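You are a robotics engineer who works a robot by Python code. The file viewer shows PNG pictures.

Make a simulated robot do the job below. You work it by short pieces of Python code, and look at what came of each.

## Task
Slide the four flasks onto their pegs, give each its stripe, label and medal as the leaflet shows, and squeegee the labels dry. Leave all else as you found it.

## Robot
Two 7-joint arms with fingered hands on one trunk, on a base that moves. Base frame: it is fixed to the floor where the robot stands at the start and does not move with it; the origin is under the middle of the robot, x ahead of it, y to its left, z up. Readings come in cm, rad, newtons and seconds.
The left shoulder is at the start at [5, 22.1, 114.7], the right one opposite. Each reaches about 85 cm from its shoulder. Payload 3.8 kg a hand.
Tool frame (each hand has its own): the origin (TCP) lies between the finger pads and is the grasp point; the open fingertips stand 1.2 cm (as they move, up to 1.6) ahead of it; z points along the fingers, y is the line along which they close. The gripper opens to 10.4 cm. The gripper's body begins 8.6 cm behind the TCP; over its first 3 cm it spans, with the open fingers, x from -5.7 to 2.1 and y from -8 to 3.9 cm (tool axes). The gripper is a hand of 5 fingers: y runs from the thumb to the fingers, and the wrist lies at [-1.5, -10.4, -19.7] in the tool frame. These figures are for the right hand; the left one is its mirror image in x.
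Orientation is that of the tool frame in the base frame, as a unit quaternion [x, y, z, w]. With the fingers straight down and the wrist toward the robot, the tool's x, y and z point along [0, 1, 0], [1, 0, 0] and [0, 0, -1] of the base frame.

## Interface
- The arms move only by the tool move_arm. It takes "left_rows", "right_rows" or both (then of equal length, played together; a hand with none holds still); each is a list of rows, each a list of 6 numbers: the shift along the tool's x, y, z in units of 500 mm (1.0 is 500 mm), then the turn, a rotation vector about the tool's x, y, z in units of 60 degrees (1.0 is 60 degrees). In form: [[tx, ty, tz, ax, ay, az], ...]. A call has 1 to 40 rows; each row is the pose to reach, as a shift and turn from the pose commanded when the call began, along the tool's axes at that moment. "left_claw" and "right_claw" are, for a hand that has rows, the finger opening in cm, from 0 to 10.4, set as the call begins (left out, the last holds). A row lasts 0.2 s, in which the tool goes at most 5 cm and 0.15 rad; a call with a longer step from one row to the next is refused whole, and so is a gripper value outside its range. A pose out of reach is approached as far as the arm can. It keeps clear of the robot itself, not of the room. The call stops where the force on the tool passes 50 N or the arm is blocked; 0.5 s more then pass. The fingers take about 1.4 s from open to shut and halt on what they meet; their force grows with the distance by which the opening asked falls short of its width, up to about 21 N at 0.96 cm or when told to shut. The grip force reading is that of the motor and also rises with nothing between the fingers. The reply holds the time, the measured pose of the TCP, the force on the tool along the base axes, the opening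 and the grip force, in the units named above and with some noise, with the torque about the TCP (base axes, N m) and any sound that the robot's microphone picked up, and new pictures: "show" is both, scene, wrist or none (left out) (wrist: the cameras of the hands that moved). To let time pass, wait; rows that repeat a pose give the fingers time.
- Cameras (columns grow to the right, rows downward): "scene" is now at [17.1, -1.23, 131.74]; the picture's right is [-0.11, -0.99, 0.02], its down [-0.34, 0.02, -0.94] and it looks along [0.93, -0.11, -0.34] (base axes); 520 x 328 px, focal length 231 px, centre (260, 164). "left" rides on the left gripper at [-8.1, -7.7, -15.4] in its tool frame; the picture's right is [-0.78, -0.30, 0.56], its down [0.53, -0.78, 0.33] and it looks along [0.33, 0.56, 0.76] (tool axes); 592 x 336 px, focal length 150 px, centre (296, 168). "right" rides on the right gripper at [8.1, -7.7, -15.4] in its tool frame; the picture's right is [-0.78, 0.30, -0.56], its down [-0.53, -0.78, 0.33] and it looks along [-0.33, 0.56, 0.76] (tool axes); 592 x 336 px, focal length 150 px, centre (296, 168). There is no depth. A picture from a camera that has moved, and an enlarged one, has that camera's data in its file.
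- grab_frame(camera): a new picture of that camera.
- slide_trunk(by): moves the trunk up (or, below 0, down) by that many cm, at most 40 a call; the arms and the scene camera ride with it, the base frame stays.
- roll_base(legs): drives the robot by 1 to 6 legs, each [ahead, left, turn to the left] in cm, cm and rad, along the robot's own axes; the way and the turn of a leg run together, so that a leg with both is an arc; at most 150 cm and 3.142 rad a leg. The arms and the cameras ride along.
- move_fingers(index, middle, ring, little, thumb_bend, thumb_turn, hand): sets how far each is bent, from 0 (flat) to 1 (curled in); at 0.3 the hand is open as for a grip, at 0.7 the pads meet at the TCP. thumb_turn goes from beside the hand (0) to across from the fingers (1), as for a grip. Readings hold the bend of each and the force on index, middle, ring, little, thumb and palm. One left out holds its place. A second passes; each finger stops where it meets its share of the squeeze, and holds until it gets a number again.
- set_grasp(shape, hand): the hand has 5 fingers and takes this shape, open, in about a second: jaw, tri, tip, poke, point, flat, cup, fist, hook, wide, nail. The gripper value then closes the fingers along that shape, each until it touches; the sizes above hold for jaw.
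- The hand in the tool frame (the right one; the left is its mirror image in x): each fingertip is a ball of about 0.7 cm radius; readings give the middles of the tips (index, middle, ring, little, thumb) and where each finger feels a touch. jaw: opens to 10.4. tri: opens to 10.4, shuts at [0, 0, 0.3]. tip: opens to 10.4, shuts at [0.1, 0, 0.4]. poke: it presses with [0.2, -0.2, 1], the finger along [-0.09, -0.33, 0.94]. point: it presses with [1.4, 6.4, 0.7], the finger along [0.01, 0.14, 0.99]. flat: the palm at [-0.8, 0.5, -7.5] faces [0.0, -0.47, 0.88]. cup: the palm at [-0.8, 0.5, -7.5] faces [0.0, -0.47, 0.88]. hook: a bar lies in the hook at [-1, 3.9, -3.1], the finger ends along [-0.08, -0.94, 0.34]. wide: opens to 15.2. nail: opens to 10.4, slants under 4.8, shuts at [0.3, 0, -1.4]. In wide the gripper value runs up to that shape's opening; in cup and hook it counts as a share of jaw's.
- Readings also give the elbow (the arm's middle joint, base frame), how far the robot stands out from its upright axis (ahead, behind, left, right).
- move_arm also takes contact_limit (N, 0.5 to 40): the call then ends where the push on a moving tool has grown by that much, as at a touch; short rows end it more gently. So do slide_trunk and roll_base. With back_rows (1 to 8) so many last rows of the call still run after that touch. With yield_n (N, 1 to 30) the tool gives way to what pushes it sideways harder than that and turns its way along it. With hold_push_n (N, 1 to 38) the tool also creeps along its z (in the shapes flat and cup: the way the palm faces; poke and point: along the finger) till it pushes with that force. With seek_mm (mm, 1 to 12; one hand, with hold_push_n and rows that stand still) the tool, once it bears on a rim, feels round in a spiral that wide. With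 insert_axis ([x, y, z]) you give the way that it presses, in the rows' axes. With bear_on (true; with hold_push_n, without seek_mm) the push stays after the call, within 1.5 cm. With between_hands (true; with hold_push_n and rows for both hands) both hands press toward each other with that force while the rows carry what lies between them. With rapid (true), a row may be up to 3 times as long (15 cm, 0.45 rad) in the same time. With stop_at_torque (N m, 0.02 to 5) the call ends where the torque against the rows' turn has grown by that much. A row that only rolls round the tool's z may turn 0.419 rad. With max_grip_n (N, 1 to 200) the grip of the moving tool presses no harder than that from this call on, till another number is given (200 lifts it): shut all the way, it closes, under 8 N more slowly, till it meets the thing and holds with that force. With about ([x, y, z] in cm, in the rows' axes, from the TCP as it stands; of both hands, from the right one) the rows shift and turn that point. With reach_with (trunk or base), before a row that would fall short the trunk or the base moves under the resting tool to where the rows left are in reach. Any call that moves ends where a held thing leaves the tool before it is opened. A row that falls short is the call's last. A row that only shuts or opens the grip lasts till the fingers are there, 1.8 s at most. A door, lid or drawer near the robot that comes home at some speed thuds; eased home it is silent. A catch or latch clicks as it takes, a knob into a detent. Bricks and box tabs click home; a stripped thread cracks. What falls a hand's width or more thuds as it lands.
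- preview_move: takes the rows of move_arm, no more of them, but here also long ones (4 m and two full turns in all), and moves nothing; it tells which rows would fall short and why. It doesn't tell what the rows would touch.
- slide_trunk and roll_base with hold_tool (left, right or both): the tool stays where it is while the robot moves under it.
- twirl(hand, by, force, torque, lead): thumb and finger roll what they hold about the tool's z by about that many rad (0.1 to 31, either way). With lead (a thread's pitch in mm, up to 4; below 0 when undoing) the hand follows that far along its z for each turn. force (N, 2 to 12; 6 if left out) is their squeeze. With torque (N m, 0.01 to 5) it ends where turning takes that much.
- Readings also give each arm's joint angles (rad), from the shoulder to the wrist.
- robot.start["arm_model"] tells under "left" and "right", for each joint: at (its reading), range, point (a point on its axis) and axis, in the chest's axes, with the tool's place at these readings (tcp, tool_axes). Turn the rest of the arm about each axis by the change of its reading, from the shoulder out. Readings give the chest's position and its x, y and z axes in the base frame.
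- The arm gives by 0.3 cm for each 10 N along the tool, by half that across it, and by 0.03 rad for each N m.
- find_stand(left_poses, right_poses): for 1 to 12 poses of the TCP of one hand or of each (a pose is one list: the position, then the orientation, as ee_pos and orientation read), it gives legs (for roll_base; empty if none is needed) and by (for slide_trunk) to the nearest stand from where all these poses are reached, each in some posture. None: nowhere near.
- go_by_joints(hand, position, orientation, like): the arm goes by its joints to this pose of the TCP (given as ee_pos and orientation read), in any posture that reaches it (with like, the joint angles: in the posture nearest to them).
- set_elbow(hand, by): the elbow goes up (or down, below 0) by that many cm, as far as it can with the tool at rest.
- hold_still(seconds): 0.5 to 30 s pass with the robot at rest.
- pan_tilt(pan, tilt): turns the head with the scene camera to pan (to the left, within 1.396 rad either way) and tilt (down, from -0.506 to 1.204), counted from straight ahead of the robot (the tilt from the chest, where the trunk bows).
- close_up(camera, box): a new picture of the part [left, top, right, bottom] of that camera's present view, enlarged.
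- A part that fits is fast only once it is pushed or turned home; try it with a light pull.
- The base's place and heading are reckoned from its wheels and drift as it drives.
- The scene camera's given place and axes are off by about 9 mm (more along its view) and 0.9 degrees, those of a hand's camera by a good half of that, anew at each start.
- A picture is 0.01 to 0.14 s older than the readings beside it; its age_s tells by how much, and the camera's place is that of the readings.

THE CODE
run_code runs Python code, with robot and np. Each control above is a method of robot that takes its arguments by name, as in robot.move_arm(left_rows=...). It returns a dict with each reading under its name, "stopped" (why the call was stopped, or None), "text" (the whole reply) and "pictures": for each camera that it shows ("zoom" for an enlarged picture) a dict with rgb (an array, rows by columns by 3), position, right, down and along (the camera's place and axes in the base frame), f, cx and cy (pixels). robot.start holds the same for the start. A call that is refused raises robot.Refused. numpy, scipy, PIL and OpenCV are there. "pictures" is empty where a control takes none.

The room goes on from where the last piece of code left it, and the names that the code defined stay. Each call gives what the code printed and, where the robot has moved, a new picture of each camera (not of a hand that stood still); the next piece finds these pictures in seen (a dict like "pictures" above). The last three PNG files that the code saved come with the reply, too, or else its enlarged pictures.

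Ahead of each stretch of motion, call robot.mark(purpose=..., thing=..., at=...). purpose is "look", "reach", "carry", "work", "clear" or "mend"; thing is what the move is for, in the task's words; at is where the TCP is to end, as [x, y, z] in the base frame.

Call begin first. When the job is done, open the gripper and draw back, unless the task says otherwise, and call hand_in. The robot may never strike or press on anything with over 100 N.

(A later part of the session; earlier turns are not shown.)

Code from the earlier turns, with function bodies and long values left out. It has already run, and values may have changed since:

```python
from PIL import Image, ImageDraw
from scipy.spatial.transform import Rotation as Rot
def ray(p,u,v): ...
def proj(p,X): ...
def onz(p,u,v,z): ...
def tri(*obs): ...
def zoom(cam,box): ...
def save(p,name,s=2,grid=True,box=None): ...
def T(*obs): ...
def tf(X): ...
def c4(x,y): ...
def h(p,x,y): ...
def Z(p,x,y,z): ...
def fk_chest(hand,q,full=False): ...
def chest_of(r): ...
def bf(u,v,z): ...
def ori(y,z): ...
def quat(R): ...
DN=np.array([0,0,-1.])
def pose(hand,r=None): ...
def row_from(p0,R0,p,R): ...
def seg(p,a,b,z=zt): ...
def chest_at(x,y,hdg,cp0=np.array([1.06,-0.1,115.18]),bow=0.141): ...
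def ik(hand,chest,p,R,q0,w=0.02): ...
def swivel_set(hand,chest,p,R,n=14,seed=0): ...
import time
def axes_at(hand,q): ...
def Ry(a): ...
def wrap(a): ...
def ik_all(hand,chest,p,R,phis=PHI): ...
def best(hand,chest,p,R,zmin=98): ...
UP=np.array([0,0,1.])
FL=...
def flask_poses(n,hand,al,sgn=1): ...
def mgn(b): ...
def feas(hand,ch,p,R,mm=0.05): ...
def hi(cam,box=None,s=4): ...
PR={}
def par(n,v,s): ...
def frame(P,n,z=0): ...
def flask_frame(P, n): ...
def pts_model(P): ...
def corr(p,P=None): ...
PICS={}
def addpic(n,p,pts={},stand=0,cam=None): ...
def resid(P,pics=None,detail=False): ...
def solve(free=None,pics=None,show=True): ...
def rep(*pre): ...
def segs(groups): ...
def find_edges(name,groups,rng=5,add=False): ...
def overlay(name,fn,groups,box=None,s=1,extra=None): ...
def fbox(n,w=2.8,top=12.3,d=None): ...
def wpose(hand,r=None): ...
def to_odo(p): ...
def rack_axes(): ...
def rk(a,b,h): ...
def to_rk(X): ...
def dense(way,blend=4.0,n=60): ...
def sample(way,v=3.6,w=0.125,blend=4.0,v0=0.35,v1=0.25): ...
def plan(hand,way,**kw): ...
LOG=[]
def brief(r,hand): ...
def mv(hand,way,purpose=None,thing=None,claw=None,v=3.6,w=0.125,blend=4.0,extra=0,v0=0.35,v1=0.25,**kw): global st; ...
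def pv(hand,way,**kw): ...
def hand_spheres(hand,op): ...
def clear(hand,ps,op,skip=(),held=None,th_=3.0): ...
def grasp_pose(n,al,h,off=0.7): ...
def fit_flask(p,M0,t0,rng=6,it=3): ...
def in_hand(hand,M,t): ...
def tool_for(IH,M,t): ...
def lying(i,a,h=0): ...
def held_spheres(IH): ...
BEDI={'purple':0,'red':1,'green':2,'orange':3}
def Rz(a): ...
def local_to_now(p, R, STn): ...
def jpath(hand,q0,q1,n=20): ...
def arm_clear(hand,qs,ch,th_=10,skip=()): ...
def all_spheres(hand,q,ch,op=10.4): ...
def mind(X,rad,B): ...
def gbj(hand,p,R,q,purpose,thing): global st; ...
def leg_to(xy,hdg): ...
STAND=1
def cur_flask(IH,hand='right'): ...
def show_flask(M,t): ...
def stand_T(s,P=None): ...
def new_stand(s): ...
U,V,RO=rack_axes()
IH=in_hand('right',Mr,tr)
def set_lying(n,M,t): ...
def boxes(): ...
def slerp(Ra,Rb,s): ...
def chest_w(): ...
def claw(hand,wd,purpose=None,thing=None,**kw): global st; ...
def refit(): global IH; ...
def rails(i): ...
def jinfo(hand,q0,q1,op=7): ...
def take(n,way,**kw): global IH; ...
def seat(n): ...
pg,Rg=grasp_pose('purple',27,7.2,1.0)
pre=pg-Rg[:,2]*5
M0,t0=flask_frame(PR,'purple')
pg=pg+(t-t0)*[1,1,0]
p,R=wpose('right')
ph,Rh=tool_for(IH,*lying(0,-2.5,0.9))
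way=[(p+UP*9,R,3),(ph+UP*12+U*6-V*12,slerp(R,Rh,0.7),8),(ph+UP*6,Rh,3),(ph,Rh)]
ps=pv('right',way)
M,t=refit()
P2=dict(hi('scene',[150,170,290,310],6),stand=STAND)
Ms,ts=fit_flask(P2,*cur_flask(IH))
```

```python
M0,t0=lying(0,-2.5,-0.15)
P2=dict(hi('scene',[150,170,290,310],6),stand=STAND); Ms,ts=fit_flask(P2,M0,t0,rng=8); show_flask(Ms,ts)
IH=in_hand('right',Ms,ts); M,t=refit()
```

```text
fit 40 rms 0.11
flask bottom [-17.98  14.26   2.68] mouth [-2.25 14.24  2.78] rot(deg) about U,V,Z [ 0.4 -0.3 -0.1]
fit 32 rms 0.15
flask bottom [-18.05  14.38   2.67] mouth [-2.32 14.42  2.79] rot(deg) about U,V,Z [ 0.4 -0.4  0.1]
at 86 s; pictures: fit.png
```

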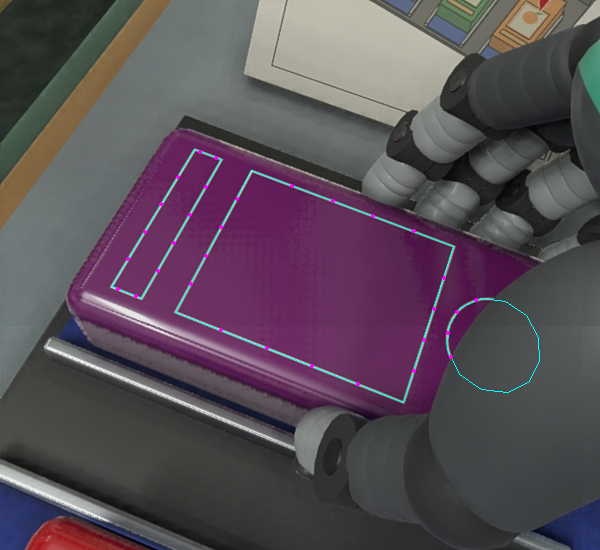

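```python
g=robot.grab_frame(camera='right'); print(g.keys(), g['text'])
def camA(p):
    A=np.stack([p['right'],p['down'],p['along']],1); u_,_,vt=np.linalg.svd(A); return u_@vt
MOUNT={}
for hd in ('left','right'):
    p_,R_=pose(hd,robot.start); pc=robot.start['pictures'][hd]; MOUNT[hd]=(R_.T@(pc['position']-p_),R_.T@camA(pc)); print(MOUNT[hd])
def tool_from_pic(hd,pc):
    R_=camA(pc)@MOUNT[hd][1].T; p_=np.array(pc['position'])-R_@MOUNT[hd][0]; M_,t_=stand_T(pc.get('stand',STAND)); return M_@p_+t_,M_@R_
pn,Rn=tool_from_pic('right',g['pictures']['right']); p,R=wpose('right'); print(to_rk(pn),to_rk(p),Rot.from_matrix(Rn@R.T).as_rotvec())
for i in range(4):
    pn,Rn=tool_from_pic('right',robot.grab_frame(camera='right')['pictures']['right']); print(to_rk(pn))
```

```text
dict_keys(['stopped', 'text', 'taken', 'pictures']) taken
(array([ -8.04,  -7.54, -15.45]), array([[-0.777,  0.534,  0.334],
       [-0.296, -0.778,  0.555],
       [ 0.556,  0.332,  0.762]]))
(array([  8.05,  -7.71, -15.51]), array([[-0.776, -0.535, -0.334],
       [ 0.295, -0.776,  0.557],
       [-0.557,  0.333,  0.76 ]]))
[-11.087  14.572   3.918] [-11.039  14.353   3.985] [-0.002 -0.001  0.001]
[-11.087  14.572   3.918]
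[-11.087  14.572   3.918]
[-11.087  14.572   3.918]
[-11.087  14.572   3.918]
at 86 s; pictures: none, as the robot has not moved
```

```python
st=robot.hold_still(seconds=0.5); brief(st,'right')
for hd in ('right','left'):
    pc=robot.grab_frame(camera=hd)['pictures'][hd]; p_,R_=pose(hd,st); print(R_.T@(pc['position']-p_),Rot.from_matrix((R_.T@camA(pc))@MOUNT[hd][1].T).as_rotvec())
for n in ('R1','R3','R4','R5','R6','R7'):
    pc=PICS[n]; best_=min(LOG,key=lambda r:np.linalg.norm(pose('right',r)[0]+pose('right',r)[1]@MOUNT['right'][0]-pc['position'])); p_,R_=pose('right',best_); print(n,R_.T@(pc['position']-p_),Rot.from_matrix((R_.T@camA(pc))@MOUNT['right'][1].T).as_rotvec())
```

```text
t=86.6 stop=None right rk=[-11.05  14.37   3.99] F=[-0.6, -0.4, -1.6] T=[-0.02, 0.02, 0.0] w=4.69 gf=20.6 ff=[10.1, 5.7, 3.4, 2.9, 22.3, 0.0] el=[ 49. -39. 111.] q=[1.571, 0.304, -1.546, 1.374, 2.183, -1.192, -0.538]
   | left_mean force: [0.2, -0.06, 0.1]
   | right_mean force: [-0.31, -0.14, -1.44]
   | right_touch: [[0.7, 2.74, 0.37], [-1.16, 2.67, 0.44], [-2.71, 2.7, -0.03], [-4.26, 2.57, -1.29], [-0.06, -3.06, 0.31]]
[  8.06   -7.485 -15.441] [ 0.001  0.    -0.   ]
[ -8.266  -7.75  -15.286] [-0.005  0.     0.001]
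R1 [  8.11   -7.786 -15.592] [-0.    -0.001  0.001]
R3 [ 11.043  -7.794 -22.3  ] [-0.004 -0.001  0.007]
R4 [  8.17   -7.685 -15.44 ] [0.002 0.    0.003]
R5 [  8.265  -7.673 -15.347] [ 0.    -0.001  0.001]
R6 [ 10.13    2.825 -10.341] [ 0.13  -1.531  0.387]
R7 [  8.144  -7.748 -15.46 ] [-0.001  0.003  0.001]
at 87 s; pictures: scene
```

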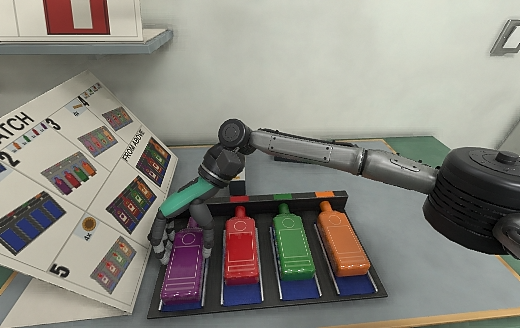

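```python
MC={'right':np.array([8.13,-7.69,-15.43]),'left':np.array([-8.13,-7.69,-15.43])}
def from_reading(pc,r):
    hd=pc['cam']; p_,R_=pose(hd,r); A=R_@MOUNT[hd][1]; q=dict(pc); q.update(position=p_+R_@MC[hd],right=A[:,0],down=A[:,1],along=A[:,2]); return q
addpic('L3',hi('left',[330,70,592,336],4),stand=1); print(find_edges('L3',['t0','t1','t2','S0','S1','S2','S3'],5))
addpic('S8',hi('scene',[150,120,400,310],5),stand=1); print(find_edges('S8',['t1','t2','t3'],5))
def nearest(pc): return min(LOG,key=lambda r:np.linalg.norm(pose(pc['cam'],r)[0]+pose(pc['cam'],r)[1]@MC[pc['cam']]-pc['position']))
RD={'R0':robot.start,'L0':robot.start,'L3':st,'L2':st}
for n in ('R1','R1b','R4','R5','R7','L1'): RD[n]=nearest(PICS[n])
print(find_edges('R5',['t0','t1','b0','b1'],4))
use=[n for n in PICS if n not in ('R3','R6','R6b')]
keepP=dict(PR); keepPics=dict(PICS)
solve(pics=use); print('given cost',(resid(PR,use)**2).sum()); PRa=dict(PR); rep('right','left','st1')
for n,r in RD.items(): PICS[n]=from_reading(PICS[n],r)
solve(pics=use); print('reading cost',(resid(PR,use)**2).sum()); PRb=dict(PR); rep('right','left','st1')
PICS.clear(); PICS.update(keepPics); PR.update(keepP)
```

```text
33
30
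25
S3 ({}, 0.96)
S3_e (143, 0.22)
S2 ({}, 0.62)
S2_e (28, 0.27)
L0 ({}, 1.09)
L0_e (105, 0.33)
R0 ({'peg3': [0.9, 4.2], 'peg2': [0.2, 3.8], 'green.lTR': [-0.4, 4.5], 'LFR3': [2.3, 3.8]}, 1.65)
R0_e (23, 0.32)
S1a ({}, 0.38)
S1a_e (41, 0.24)
S1b ({}, 0.6)
R1 ({}, 1.3)
R1b ({}, 0.47)
R1b_e (36, 0.26)
L1 ({'LFR3': [-1.1, 6.3], 'LBL3': [0.3, -4.0], 'LBL0': [0.4, -4.5], 'orange.mouth': [-3.5, -1.2]}, 1.94)
L1_e (116, 0.37)
S5_e (183, 0.2)
S6_e (99, 0.4)
L2_e (85, 0.74)
R4_e (72, 0.57)
R5_e (25, 0.38)
R7 ({'LBR3': [-4.2, -2.7]}, 1.64)
R7_e (40, 0.53)
L3_e (33, 0.77)
S8_e (30, 0.16)
given cost 348.7279271743799
left.tx=0.070±0.035; left.rx=0.002±0.001; left.ty=0.615±0.029; left.ry=0.007±0.001; left.tz=-0.895±0.020; left.rz=-0.001±0.000; right.tx=0.086±0.033; right.rx=0.004±0.001; right.ty=-0.392±0.024; right.ry=-0.007±0.001; right.tz=0.026±0.015; right.rz=0.000±0.000; st1.x=0.167±0.020; st1.y=0.240±0.014; st1.a=0.005±0.000; st1.z=-0.056±0.017; st1.rx=-0.001±0.001; st1.ry=-0.004±0.001
S3 ({}, 0.98)
S3_e (143, 0.25)
S2 ({}, 0.96)
S2_e (28, 0.31)
L0 ({'LFR3': [4.1, -0.1]}, 1.19)
L0_e (105, 0.42)
R0 ({'peg3': [1.4, 3.8], 'peg2': [0.3, 3.7], 'rFR1': [-0.3, 3.5], 'green.lTR': [0.9, 4.2], 'green.lBL': [4.5, -2.8]}, 1.71)
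R0_e (23, 0.32)
S1a ({}, 0.46)
S1a_e (41, 0.19)
S1b ({}, 0.75)
R1 ({}, 1.25)
R1b ({}, 0.71)
R1b_e (36, 0.22)
L1 ({'LFR3': [-0.9, 5.2], 'LBL3': [0.3, -5.0], 'LBL0': [-0.1, -5.3]}, 1.96)
L1_e (116, 0.52)
S5_e (183, 0.25)
S6_e (99, 0.41)
L2_e (85, 0.56)
R4_e (72, 0.33)
R5_e (25, 0.54)
R7 ({'LBR3': [-4.0, -2.3], 'LBR1': [-0.5, -3.5]}, 1.75)
R7_e (40, 0.59)
L3_e (33, 0.39)
S8_e (30, 0.49)
reading cost 370.99056944171195
left.tx=-0.165±0.035; left.rx=0.004±0.001; left.ty=0.591±0.030; left.ry=0.010±0.001; left.tz=-0.584±0.021; left.rz=-0.002±0.000; right.tx=0.102±0.033; right.rx=0.002±0.001; right.ty=-0.434±0.025; right.ry=-0.007±0.001; right.tz=0.038±0.015; right.rz=0.002±0.000; st1.x=0.232±0.021; st1.y=0.130±0.014; st1.a=0.007±0.000; st1.z=-0.078±0.017; st1.rx=0.002±0.001; st1.ry=-0.001±0.001
at 87 s; pictures: 470_zoom.png, 471_zoom.png, 472_zoom.png
```

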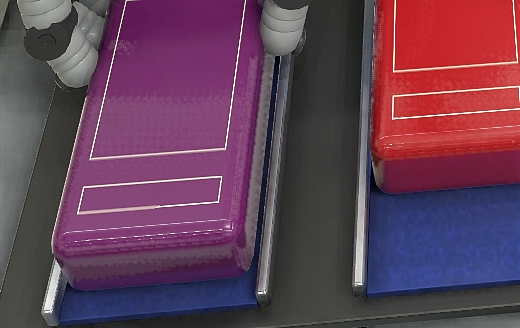

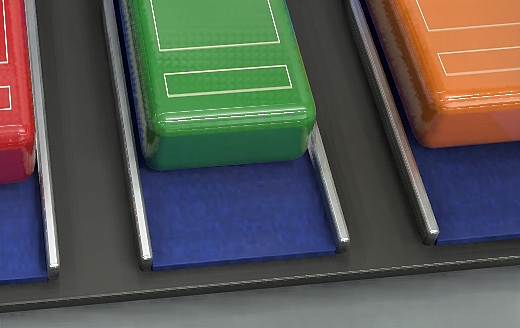

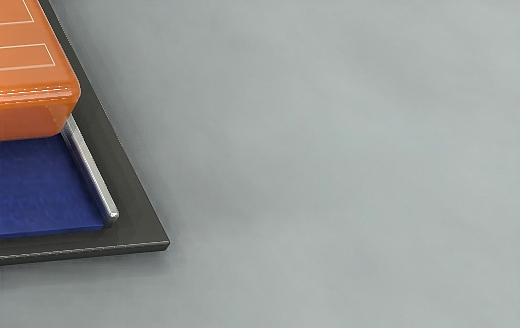

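```python
p,R=wpose('right')
mv('right',[(p+U*2.55-V*0.05+UP*0.02,R)],'work','purple flask onto its peg',v=0.4,v0=1,v1=0.5,contact_limit=8)
P2=dict(hi('scene',[150,170,290,310],6),stand=STAND); Ms,ts=fit_flask(P2,*lying(0,-0.15,-0.15),rng=8); show_flask(Ms,ts); set_lying('purple',Ms,ts)
```

```text
t=88.3 stop=None right rk=[-8.74 14.35  4.09] F=[-2.7, -0.1, -2.3] T=[0.01, 0.06, 0.14] w=4.7 gf=20.9 ff=[11.0, 5.9, 2.9, 2.5, 21.4, 0.0] el=[ 49. -37. 111.] q=[1.564, 0.25, -1.524, 1.241, 2.194, -1.257, -0.599]
   | right_touch: [[0.63, 2.76, 0.47], [-1.11, 2.7, 0.39], [-2.68, 2.64, 0.03], [-4.37, 2.6, -1.23], [-0.01, -3.01, 0.3]]
   | right joints allow a turn about the tool's z of: [2.793, -0.873]
   rows 7 err [-0.24  0.03  0.08] [0.    0.004 0.004]
fit 40 rms 0.1
flask bottom [-15.79  14.28   2.89] mouth [-0.06 14.15  2.73] rot(deg) about U,V,Z [ 0.2  0.6 -0.4]
at 88 s; pictures: scene, right, fit.png
```

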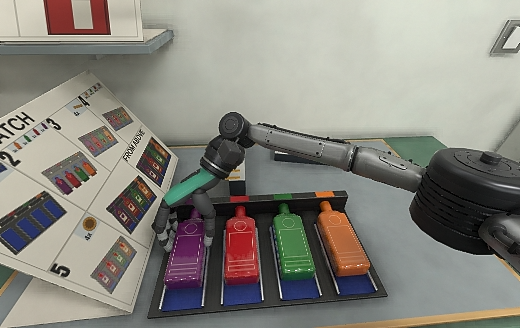

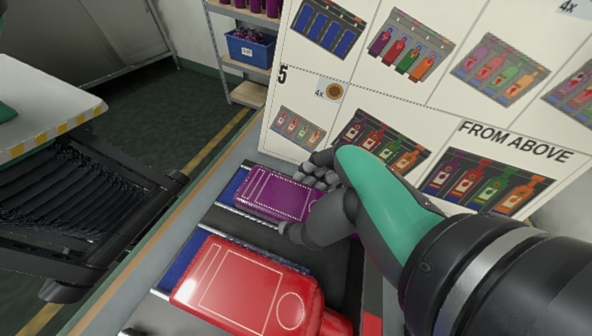

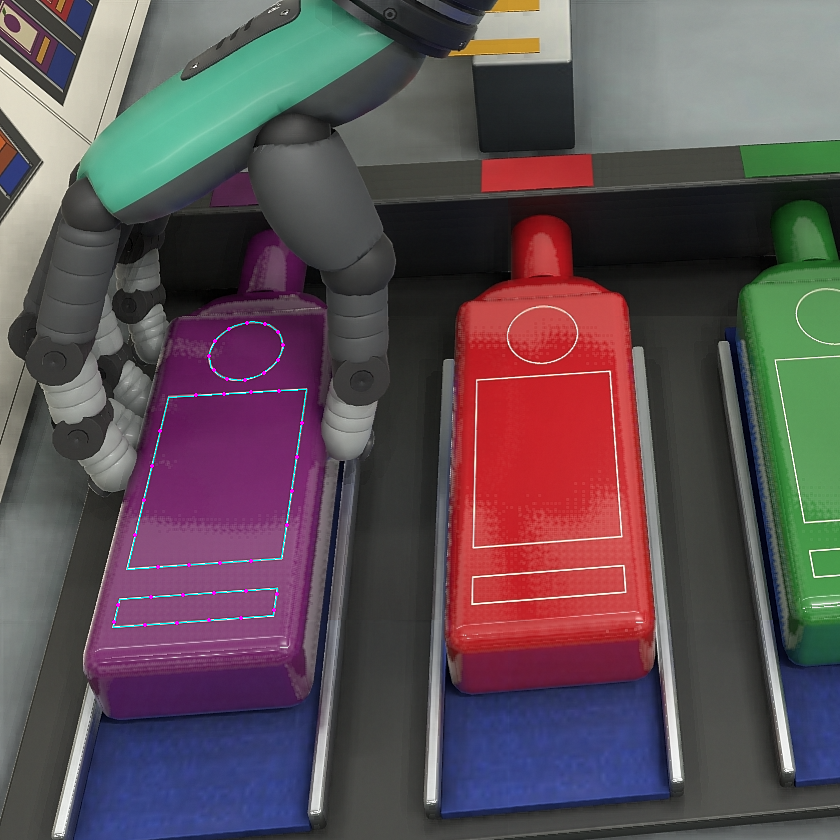

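```python
claw('right',6.8,'clear','purple flask')
p,R=wpose('right'); robot.mark(purpose='clear',thing='purple flask',at=[float(x) for x in to_odo(p+UP*9).round(1)])
st=robot.slide_trunk(by=9); brief(st,'right'); print(st['chest position'],st['chest axes'],st['trunk travel left (down, up)'],st['left_ee_pos'])
D=pts_model(PR)
SC=[(D[f'SFL{i}']+D[f'SBR{i}'])/2 for i in range(4)]; print([tf(x) for x in SC],[tf(D[f'M{i}']) for i in range(4)],[tf((D[f'LFL{i}']+D[f'LBR{i}'])/2) for i in range(4)])
chw=chest_w(); RD_=ori(U,DN)
for i in range(4):
    print('pick',i,feas('right',chw,SC[i]-UP*0.5,RD_).split('\n')[0]); 
    for hh in (3.7,7): print('   place',feas('right',chw,rk(-14.4,(1.5-i)*9.48,hh),RD_).replace('\n','')[:330])
```

```text
t=89.8 stop=None right rk=[-8.44 14.34  4.07] F=[-0.3, 1.6, 0.1] T=[0.0, 0.02, 0.0] w=6.94 gf=0.0 ff=[0.0, 0.0, 0.0, 0.0, 0.0, 0.0] el=[ 49. -37. 111.] q=[1.566, 0.25, -1.524, 1.237, 2.192, -1.255, -0.599]
   | left_mean force: [-0.08, 0.0, -0.19]
   | right_mean force: [-1.32, 0.13, -0.86]
   | right joints allow a turn about the tool's z of: [2.793, -0.873]
t=91.5 stop=None right rk=[-8.27 14.23 12.93] F=[0.1, 0.9, 0.0] T=[-0.01, 0.01, -0.02] w=6.94 gf=0.0 ff=[0.0, 0.0, 0.1, 0.0, 0.1, 0.0] el=[ 45. -32. 112.] q=[1.131, 0.044, -0.888, 1.072, 1.581, -1.627, -0.569]
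[17.62, -5.36, 124.27] [[0.9409, 0.334, -0.056], [-0.3346, 0.9424, -0.0002], [0.0527, 0.0189, 0.9984]] [-31.4, 14.3] [69.16, 21.54, 143.81]
[array([76.201, -9.074, 92.967]), array([78.892, -9.12 , 92.967]), array([81.583, -9.165, 92.967]), array([84.274, -9.211, 92.967])] [array([87.452, -9.073, 92.967]), array([90.718, -9.129, 92.967]), array([93.985, -9.184, 92.967]), array([97.252, -9.239, 92.967])] [array([ 92.348, -25.528,  91.076]), array([ 91.127, -31.186,  91.076]), array([ 89.905, -36.845,  91.076]), array([ 88.683, -42.503,  91.076])]
pick 0 k0 [-5,145] best 0.64@85 q=[ 1.4  0.2 -1.6  1.3  0.8 -1.2  1.2] el=[ 47. -37. 117.]
   place k0 [-10,155] best 0.53@100 q=[ 1.6  0.1 -1.9  1.9  0.8 -1.5  1.9] el=[ 48. -34. 121.]     k1 [-10,10] best 0.20@0 q=[ 0.2 -0.2 -0.9  1.9  2.6  1.7 -2.5] el=[ 24. -25.  96.]     k1 [65,155] best 0.51@105 q=[ 1.6  0.1 -2.   1.9 -2.3  1.4 -1.2] el=[ 48. -33. 123.]
   place k0 [-10,160] best 0.53@105 q=[ 1.7  0.1 -1.9  2.   0.9 -1.5  2. ] el=[ 48. -34. 125.]     k1 [-10,10] best 0.18@5 q=[ 0.3 -0.2 -0.9  2.   2.7  1.8 -2.4] el=[ 27. -25.  97.]     k1 [60,160] best 0.53@105 q=[ 1.7  0.1 -1.9  2.  -2.2  1.5 -1.2] el=[ 48. -34. 125.]
pick 1 k0 [-5,145] best 0.58@85 q=[ 1.4  0.2 -1.6  1.1  0.8 -1.1  1.1] el=[ 47. -35. 117.]
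   place k0 [-20,160] best 0.34@0 q=[ 0.  -0.  -0.7  2.2 -0.4 -1.6  0.5] el=[ 21. -30.  95.]     k1 [-20,5] best 0.23@-10 q=[-0.1 -0.2 -0.6  2.2  2.6  1.6 -2.7] el=[ 18. -27.  95.]     k1 [65,160] best 0.34@95 q=[ 1.5  0.5 -1.9  2.2 -2.5  1.5 -1.3] el=[ 46. -44. 120.]
   place k0 [-20,170] best 0.30@75 q=[ 1.2  0.5 -1.5  2.2  0.5 -1.7  1.6] el=[ 43. -45. 113.]     k1 [-20,5] best 0.20@-5 q=[ 0.1 -0.1 -0.7  2.2  2.7  1.7 -2.7] el=[ 21. -27.  95.]     k1 [60,170] best 0.30@85 q=[ 1.4  0.5 -1.7  2.2 -2.5  1.6 -1.4] el=[ 45. -45. 117.]
pick 2 k0 [0,145] best 0.50@85 q=[ 1.4  0.1 -1.5  0.9  0.8 -1.   1. ] el=[ 47. -33. 117.]
   place k0 [-20,130] best 0.17@-15 q=[-0.2 -0.2 -0.3  2.3 -0.4 -1.5  0.1] el=[ 15. -27.  96.]     k1 [65,130] best 0.17@80 q=[ 1.1  0.9 -1.6  2.3 -2.7  1.5 -1.6] el=[ 37. -54. 114.]
   place k0 [-20,130] best 0.12@-15 q=[-0.1 -0.2 -0.4  2.4 -0.4 -1.6  0.1] el=[ 17. -26.  96.]     k1 [55,130] best 0.12@65 q=[ 0.8  0.8 -1.1  2.4 -2.7  1.6 -1.9] el=[ 34. -53. 109.]     k2 [120,120] best 0.08@120 q=[-1.   2.5  0.8  2.4  0.8 -1.1  2. ] el=[ 41. -49. 133.]     k3 [120,120] best 0.08@120 q=[-1.   2.5  0.8  2.4 -2.4  1.1 -1
pick 3 k0 [0,145] best 0.38@85 q=[ 1.4 -0.  -1.5  0.7  0.9 -1.   0.9] el=[ 47. -29. 118.]
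   place k0 [-20,110] best 0.09@-15 q=[-0.2 -0.2 -0.   2.4 -0.2 -1.5 -0.2] el=[ 15. -26.  96.]     k1 [55,110] best 0.09@60 q=[ 0.1  1.  -0.5  2.4 -2.8  1.4 -2.2] el=[ 23. -57. 107.]     k2 [110,140] best 0.09@115 q=[-1.   2.1  0.5  2.4  0.5 -1.   1.8] el=[ 34. -57. 130.]     k3 [110,140] best 0.09@115 q=[-1.   2.1  0.5  2.4 -2.6  1.  -1
   place
at 91 s; pictures: scene, right, left
```

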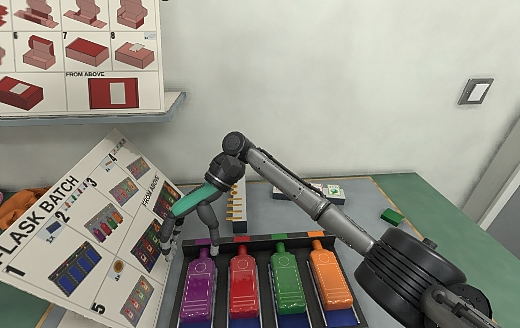

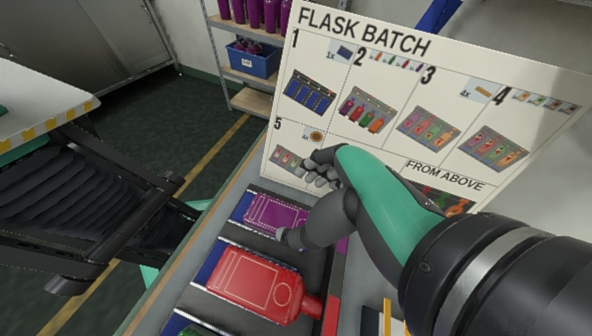

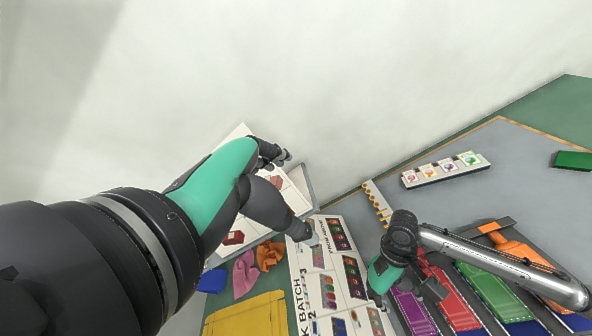

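```python
Ms_,ts_=frame(PR,'sb'); US=Ms_[:,0]; RS=ori(US,DN)
hv=SC[0]+UP*2.6
robot.mark(purpose='reach',thing='stripe',at=[float(x) for x in to_odo(hv).round(1)])
st=robot.set_grasp(shape='nail',hand='right'); brief(st,'right'); print(st['right_fingertips'])
p,R=wpose('right'); way=[(hv+UP*4,RS,3),(hv,RS)]
ps=pv('right',way); clear('right',ps,6,th_=4)
mv('right',way,claw=1.9); print(st['right_fingertips'])
PA=dict(hi('right',[230,110,380,270],6),stand=STAND); PA['rd']=st; overlay(PA,'a.png',['S0','S1','S2','S3'],s=1.3)
save(hi('scene',[190,160,290,260],6),'b.png',s=1.8)
```

```text
t=92.4 stop=None right rk=[-8.42 14.29 13.12] F=[0.2, 0.3, -0.2] T=[0.0, 0.04, 0.01] w=9.78 gf=0.1 ff=[0.0, 0.0, 0.0, 0.0, 0.1, 0.0] el=[ 45. -32. 112.] q=[1.133, 0.045, -0.89, 1.072, 1.583, -1.627, -0.567]
[[-0.04, 5.71, 0.24], [-0.92, -0.39, -4.15], [-2.5, -0.78, -4.94], [-3.64, -0.85, -5.75], [-0.1, -5.8, 0.27]]
17 rows: every row is in reach
clearance {'rackwall': (2.6, 16, [0.0, -3.8, 0.3]), 'stripes': (1.3, 16, [0.6, 3.8, 0.4])}
t=96.9 stop=None right rk=[7.97 6.7  7.53] F=[0.6, -0.4, -0.3] T=[0.0, -0.02, 0.01] w=1.97 gf=0.0 ff=[0.1, 0.0, 0.1, 0.0, 0.1, 0.0] el=[ 45. -35. 111.] q=[1.124, 0.175, -1.11, 1.3, 0.464, -1.375, 0.976]
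   | right joints allow a turn about the tool's z of: [1.047, -1.571]
   rows 17 err [-0.02 -0.04 -0.06] [ 0.    -0.001  0.002]
[[0.28, 1.73, -1.39], [-0.89, -0.44, -4.66], [-2.49, -0.68, -5.5], [-3.57, -0.81, -6.21], [0.34, -1.76, -1.51]]
at 97 s; pictures: scene, right, a.png, b.png
```

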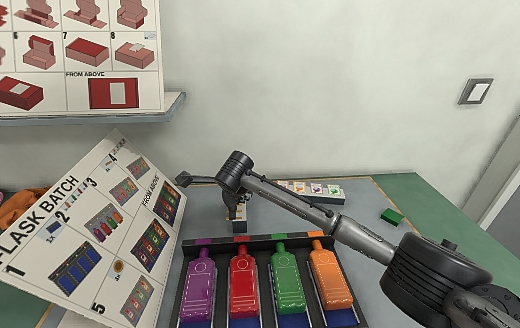

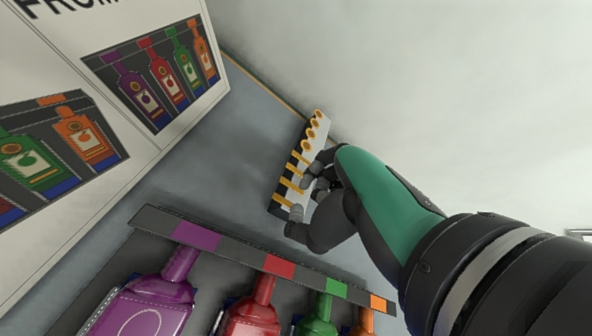

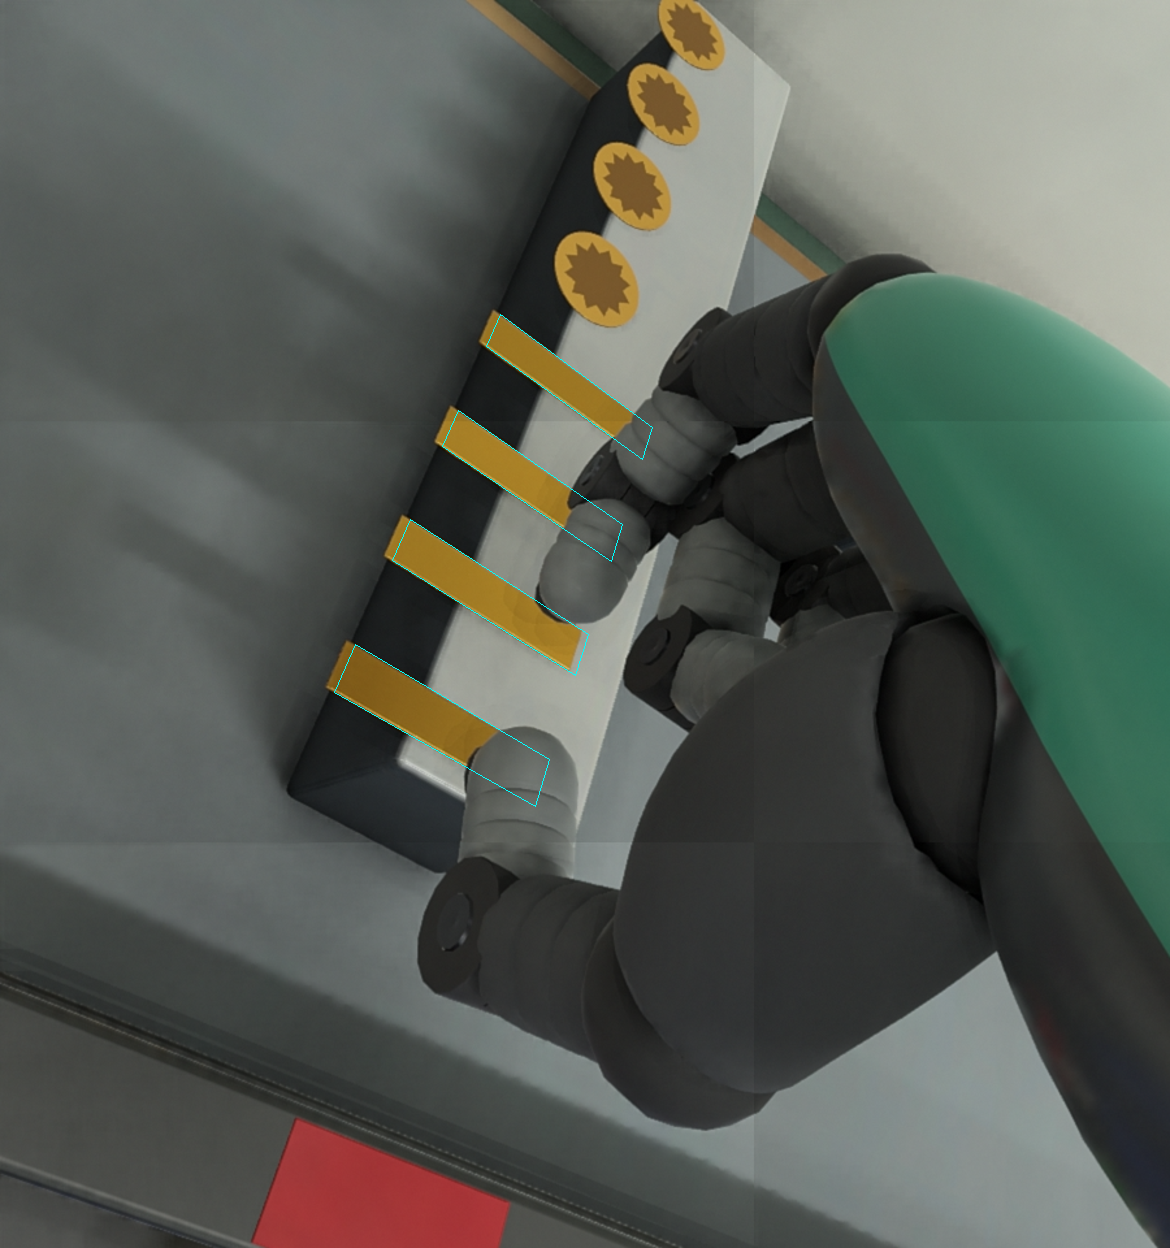

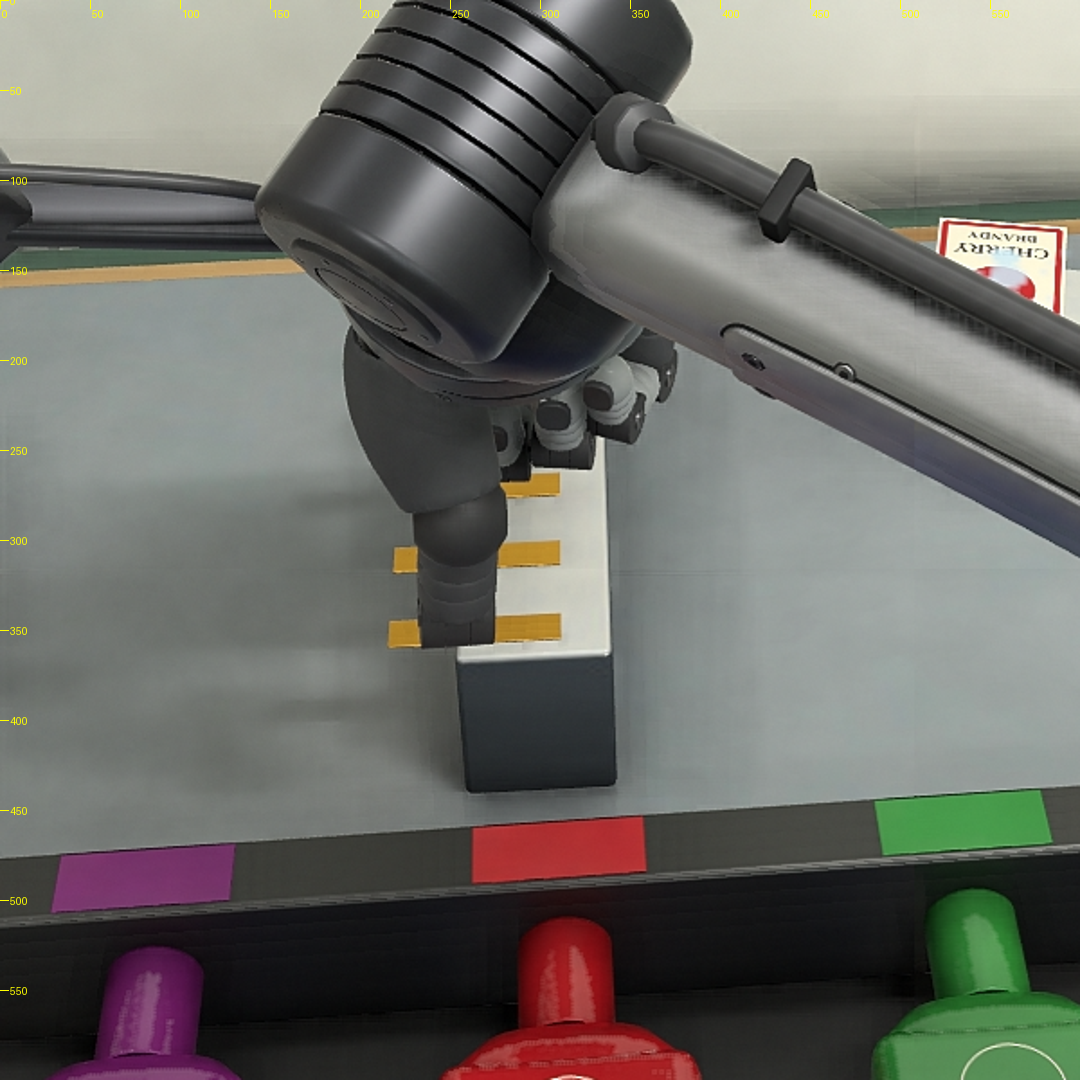

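```python
def corr(p,P=None):
    P=P or PR
    if p.get('done'): return p
    c=p['cam']; A=camA(p); d=np.array([P[f'{c}.t{k}'] for k in 'xyz']); r=np.array([P[f'{c}.r{k}'] for k in 'xyz'])
    if 'err' in p:
        e=np.array([P[f"e.{p['err']}.{k}"] for k in range(6)]); d=d+e[:3]; r=r+e[3:]
    pos=np.array(p['position'])+A@d; A=A@Rot.from_rotvec(r).as_matrix(); Mz,tz=stand_T(p.get('stand',0),P)
    q=dict(p); q.update(position=Mz@pos+tz,right=Mz@A[:,0],down=Mz@A[:,1],along=Mz@A[:,2],done=True); return q
def give_err(n,key=None):
    key=key or n; PICS[n]['err']=key; sc=PICS[n]['cam']=='scene'
    for k in range(6):
        if f'e.{key}.{k}' not in PR: par(f'e.{key}.{k}',0,(0.04 if k<3 else 0.001) if sc else (0.07 if k<3 else 0.002))
for n in PICS: give_err(n,{'R1b':'R1','R6b':'R6','S1b':'S1a','S4':'S3','S5':'S3','S7':'S6','S8':'S6','L3':'L2'}.get(n))
_pm=pts_model
def pts_model(P):
    D=_pm(P); M,t=frame(P,'sb'); g=lambda n:P['s.'+n]; k=np.arange(12)*np.pi/6
    ring=np.stack([np.cos(k),np.sin(k),0*k],1)*g('mr')/0.977
    for i in range(4):
        for j in range(12): D[f'M{i}.m{j}']=D[f'M{i}']+ring[j]
    for n in FL:
        if f'ly.{n}.a' in P:
            M,t=lying_frame(P,n); d=P['f.d']; g=lambda n:P['f.'+n]
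            for nm,q in {'lTL':(d,-g('lw'),g('l1')),'lTR':(d,g('lw'),g('l1')),'lBL':(d,-g('lw'),g('l0')),'lBR':(d,g('lw'),g('l0')),'sTL':(d,-g('sw'),g('s1')),'sTR':(d,g('sw'),g('s1')),'sBL':(d,-g('sw'),g('s0')),'sBR':(d,g('sw'),g('s0')),'mc':(d,0,g('mc'))}.items(): D[f'_{n}.{nm}']=M@q+t
            for j in range(12): D[f'_{n}.m{j}']=M@(d,g('mr')*np.cos(k[j])/0.977,g('mc')+g('mr')*np.sin(k[j])/0.977)+t
    return D
def lying_frame(P,n):
    M,t=frame(P,'rack'); Mz=M@Rz(P[f'ly.{n}.y'])
    Mf=np.stack([UP,-Mz[:,1],Mz[:,0]],1); c=t+M@[P[f'ly.{n}.a'],P[f'ly.{n}.b'],P['ly.h']]
    return Mf,c-Mf[:,2]*6
par('ly.h',2.72,0.2)
for n in FL: par(f'ly.{n}.a',-9.85,0.3); par(f'ly.{n}.b',(1.5-BEDI[n])*9.48,0.3); par(f'ly.{n}.y',0,0.03)
_segs=segs
def segs(groups):
    S=[]
    for g in groups:
        if g[0]=='M': S+=[(f'{g}.m{k}',f'{g}.m{(k+1)%12}','sat') for k in range(12)]
        elif g[0]=='_': S+=[('_'+a,'_'+b,t) for a,b,t in _segs([g[1:]])]
        else: S+=_segs([g])
    return S
addpic('R8',PA,stand=1); give_err('R8'); addpic('R8b',hi('right',[60,200,400,336],4),stand=1); give_err('R8b','R8')
addpic('S9',hi('scene',[170,170,370,328],5),stand=1); give_err('S9'); addpic('L4',hi('left',[350,150,592,336],5),stand=1); give_err('L4')
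PICS['R8']['pts']={k:(x/1.3,y/1.3) for k,(x,y) in {'M0':(597,279),'M1':(632,186),'M2':(663,104),'M3':(692,33)}.items()}; PR['s.mr']=1.15
for it,rr in enumerate((8,4)):
    print(find_edges('R8',['S0','S1','S2','S3']+(['M0','M1','M2','M3'] if it else []),rr),find_edges('R8b',['t0','t1','t2','t3','_purple','_red'],rr),find_edges('S9',['t0','t1','t2','_purple','_red','_green','_orange'],rr),find_edges('L4',['_purple','_red','_green','t3']+(['M0','M1','M2','M3'] if it else []),rr))
    if it: print(find_edges('R6b',['S0','S1','S2','S3','M0','M1'],3),find_edges('S1a',['M0','M1','M2','M3'],3,add=True),find_edges('L1',['M0','M1','M2','M3'],3,add=True))
    t=time.time(); solve(show=it==1); print(time.time()-t)
rep('right','left','scene','z0','rack','r.','s','ly','st1','lab','l.','f.'); U,V,RO=rack_axes()
overlay('R8','a.png',['S0','S1','S2','S3','M0','M1','M2','M3'],s=1.3)
```

```text
38 54 185 115
13.928152799606323
83 54 185 157
72 40 22
S3 ({}, 0.95)
S3_e (143, 0.19)
S2 ({}, 0.7)
S2_e (28, 0.12)
L0 ({}, 1.03)
L0_e (105, 0.17)
R0 ({'peg3': [0.5, 4.1], 'peg2': [-0.3, 4.0], 'green.lBL': [2.7, -3.8]}, 1.41)
R0_e (23, 0.27)
S1a ({}, 0.36)
S1a_e (81, 0.22)
S1b ({}, 0.54)
R1 ({}, 1.11)
R1b ({}, 0.39)
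R1b_e (36, 0.18)
L1 ({'LFR3': [-0.9, 5.8], 'LBL3': [0.3, -4.3], 'LBL0': [0.2, -4.5]}, 1.81)
L1_e (138, 0.19)
S5_e (183, 0.14)
S6_e (99, 0.33)
R3 ({}, 1.1)
R3_e (30, 0.26)
L2_e (85, 0.37)
R4_e (72, 0.14)
R5_e (25, 0.22)
R6_e (36, 0.25)
R6b ({}, 0.73)
R6b_e (72, 0.36)
R7 ({'LBR3': [-3.7, -2.4]}, 1.35)
R7_e (40, 0.21)
L3_e (33, 0.92)
S8_e (30, 0.13)
R8 ({}, 0.5)
R8_e (83, 0.5)
R8b_e (54, 0.25)
S9_e (185, 0.11)
L4_e (157, 0.43)
13.92072057723999
scene.tx=-0.217±0.069; scene.rx=0.000±0.001; scene.ty=-0.749±0.063; scene.ry=-0.011±0.001; scene.tz=0.378±0.055; scene.rz=-0.005±0.001; left.tx=-0.099±0.086; left.rx=0.001±0.001; left.ty=0.606±0.078; left.ry=0.009±0.001; left.tz=-0.834±0.071; left.rz=-0.003±0.001; right.tx=0.162±0.050; right.rx=0.006±0.001; right.ty=-0.336±0.046; right.ry=-0.007±0.001; right.tz=0.032±0.041; right.rz=0.001±0.001; z0=88.023±0.085; rack.x=69.567±0.073; rack.y=8.382±0.070; rack.a=0.348±0.001; r.pitch=9.488±0.012; r.tw=2.004±0.005; r.wt=1.615±0.007; r.hw=4.958±0.059; r.af=3.612±0.016; r.an=18.756±0.050; r.bw=3.014±0.016; r.hb=1.145±0.061; r.rf=4.686±0.034; r.rn=18.699±0.034; r.rb=3.251±0.012; r.hr=1.666±0.064; r.pl=1.770±0.059; r.hp=2.869±0.081; r.pn=19.310±0.047; r.pw=19.418±0.039; r.ph=0.656±0.077; f.d=1.610±0.044; f.lw=2.103±0.004; f.l0=2.697±0.057; f.l1=8.361±0.058; f.sw=2.102±0.005; f.s0=1.041±0.057; f.s1=1.833±0.057; f.mc=9.980±0.058; f.mr=1.138±0.004; f.H=15.700±0.067; f.w=3.000±1.000; lab.x=96.862±0.114; lab.y=-1.149±0.088; lab.a=0.131±0.003; l.pitch=5.793±0.019; l.w=2.086±0.013; l.l=2.885±0.026; l.h=3.027±0.066; sb.x=74.797±0.082; sb.y=17.437±0.079; sb.a=0.332±0.002; s.pitch=2.697±0.006; s.w=0.461±0.004; s.l=2.195±0.005; s.h=4.961±0.060; s.m0=11.212±0.023; s.mp=3.297±0.010; s.mb=0.201±0.014; s.mr=1.209±0.005; st1.x=0.140±0.061; st1.y=0.276±0.056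; st1.a=0.006±0.001; st1.z=0.044±0.043; st1.rx=-0.000±0.001; st1.ry=0.000±0.001; ly.h=2.743±0.073; ly.green.a=-9.920±0.060; ly.green.b=-4.773±0.017; ly.green.y=-0.005±0.003; ly.orange.a=-9.926±0.062; ly.orange.b=-14.299±0.029; ly.orange.y=0.005±0.003; ly.purple.a=-9.902±0.060; ly.purple.b=14.140±0.021; ly.purple.y=-0.000±0.002; ly.red.a=-9.907±0.060; ly.red.b=4.720±0.015; ly.red.y=-0.001±0.002
at 97 s; pictures: a.png
```

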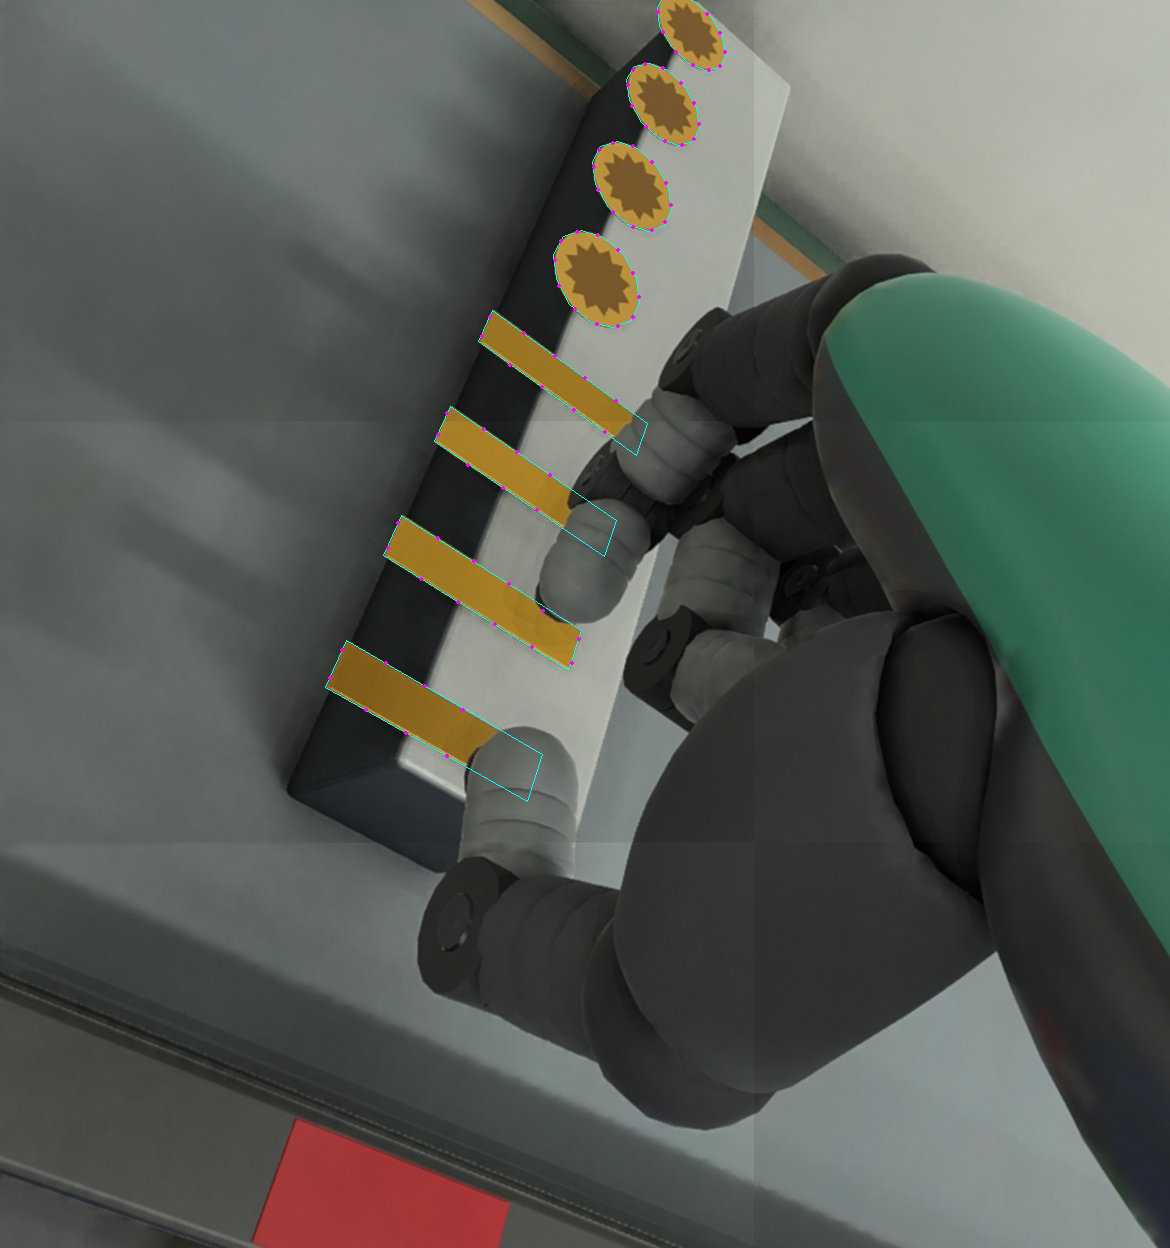

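```python
def mount(hd):
    A=MOUNT[hd][1]; return MC[hd]+A@np.array([PR[f'{hd}.t{k}'] for k in 'xyz']), A@Rot.from_rotvec([PR[f'{hd}.r{k}'] for k in 'xyz']).as_matrix()
def true_tool(q):
    c,A=mount(q['cam']); R=camA(q)@A.T; return np.array(q['position'])-R@c,R
def in_tool(p):
    c,A=mount(p['cam']); q=dict(p); q.update(position=c,right=A[:,0],down=A[:,1],along=A[:,2],done=True); return q
def draw(p,fn,box=None,s=2,balls=(),lines=(),dots=()):
    im=Image.fromarray(p['rgb'].astype(np.uint8)); box=box or [0,0,im.width,im.height]; im=im.crop(box); im=im.resize((int(im.width*s),int(im.height*s)),Image.BICUBIC); d=ImageDraw.Draw(im)
    cv=lambda X:tuple(((proj(p,X)-box[:2])*s).tolist())
    for X,r in balls:
        v=np.array(X)-p['position']; v/=np.linalg.norm(v); a=np.cross(v,[0,0,1.]); a/=np.linalg.norm(a); b=np.cross(v,a)
        d.line([cv(np.array(X)+r*(a*np.cos(t)+b*np.sin(t))) for t in np.linspace(0,2*np.pi,40)],fill=(0,255,255))
    for L in lines: d.line([cv(X) for X in L],fill=(255,0,255))
    for X in dots: x,y=cv(X); d.ellipse([x-2,y-2,x+2,y+2],fill=(255,255,0))
    im.save(fn)
pt,Rt=true_tool(corr(PICS['R8'])); p,R=wpose('right'); print(to_rk(pt),to_rk(p),Rot.from_matrix(Rt@R.T).as_rotvec())
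q=in_tool(PICS['R8']); ft=np.array(st['right_fingertips'])
im=q['rgb'].astype(float); q['rgb']=np.clip(255*(im/255)**0.6,0,255)
draw(q,'a.png',[300,360,560,720],4,balls=[(ft[0],0.7),(ft[4],0.7)],lines=[[(0.7,y,-0.7),(-0.1,y,-0.7)] for y in (-1,1)])
```

```text
[7.881 6.828 7.552] [7.866 6.657 7.586] [0.001 0.003 0.   ]
at 97 s; pictures: a.png
```

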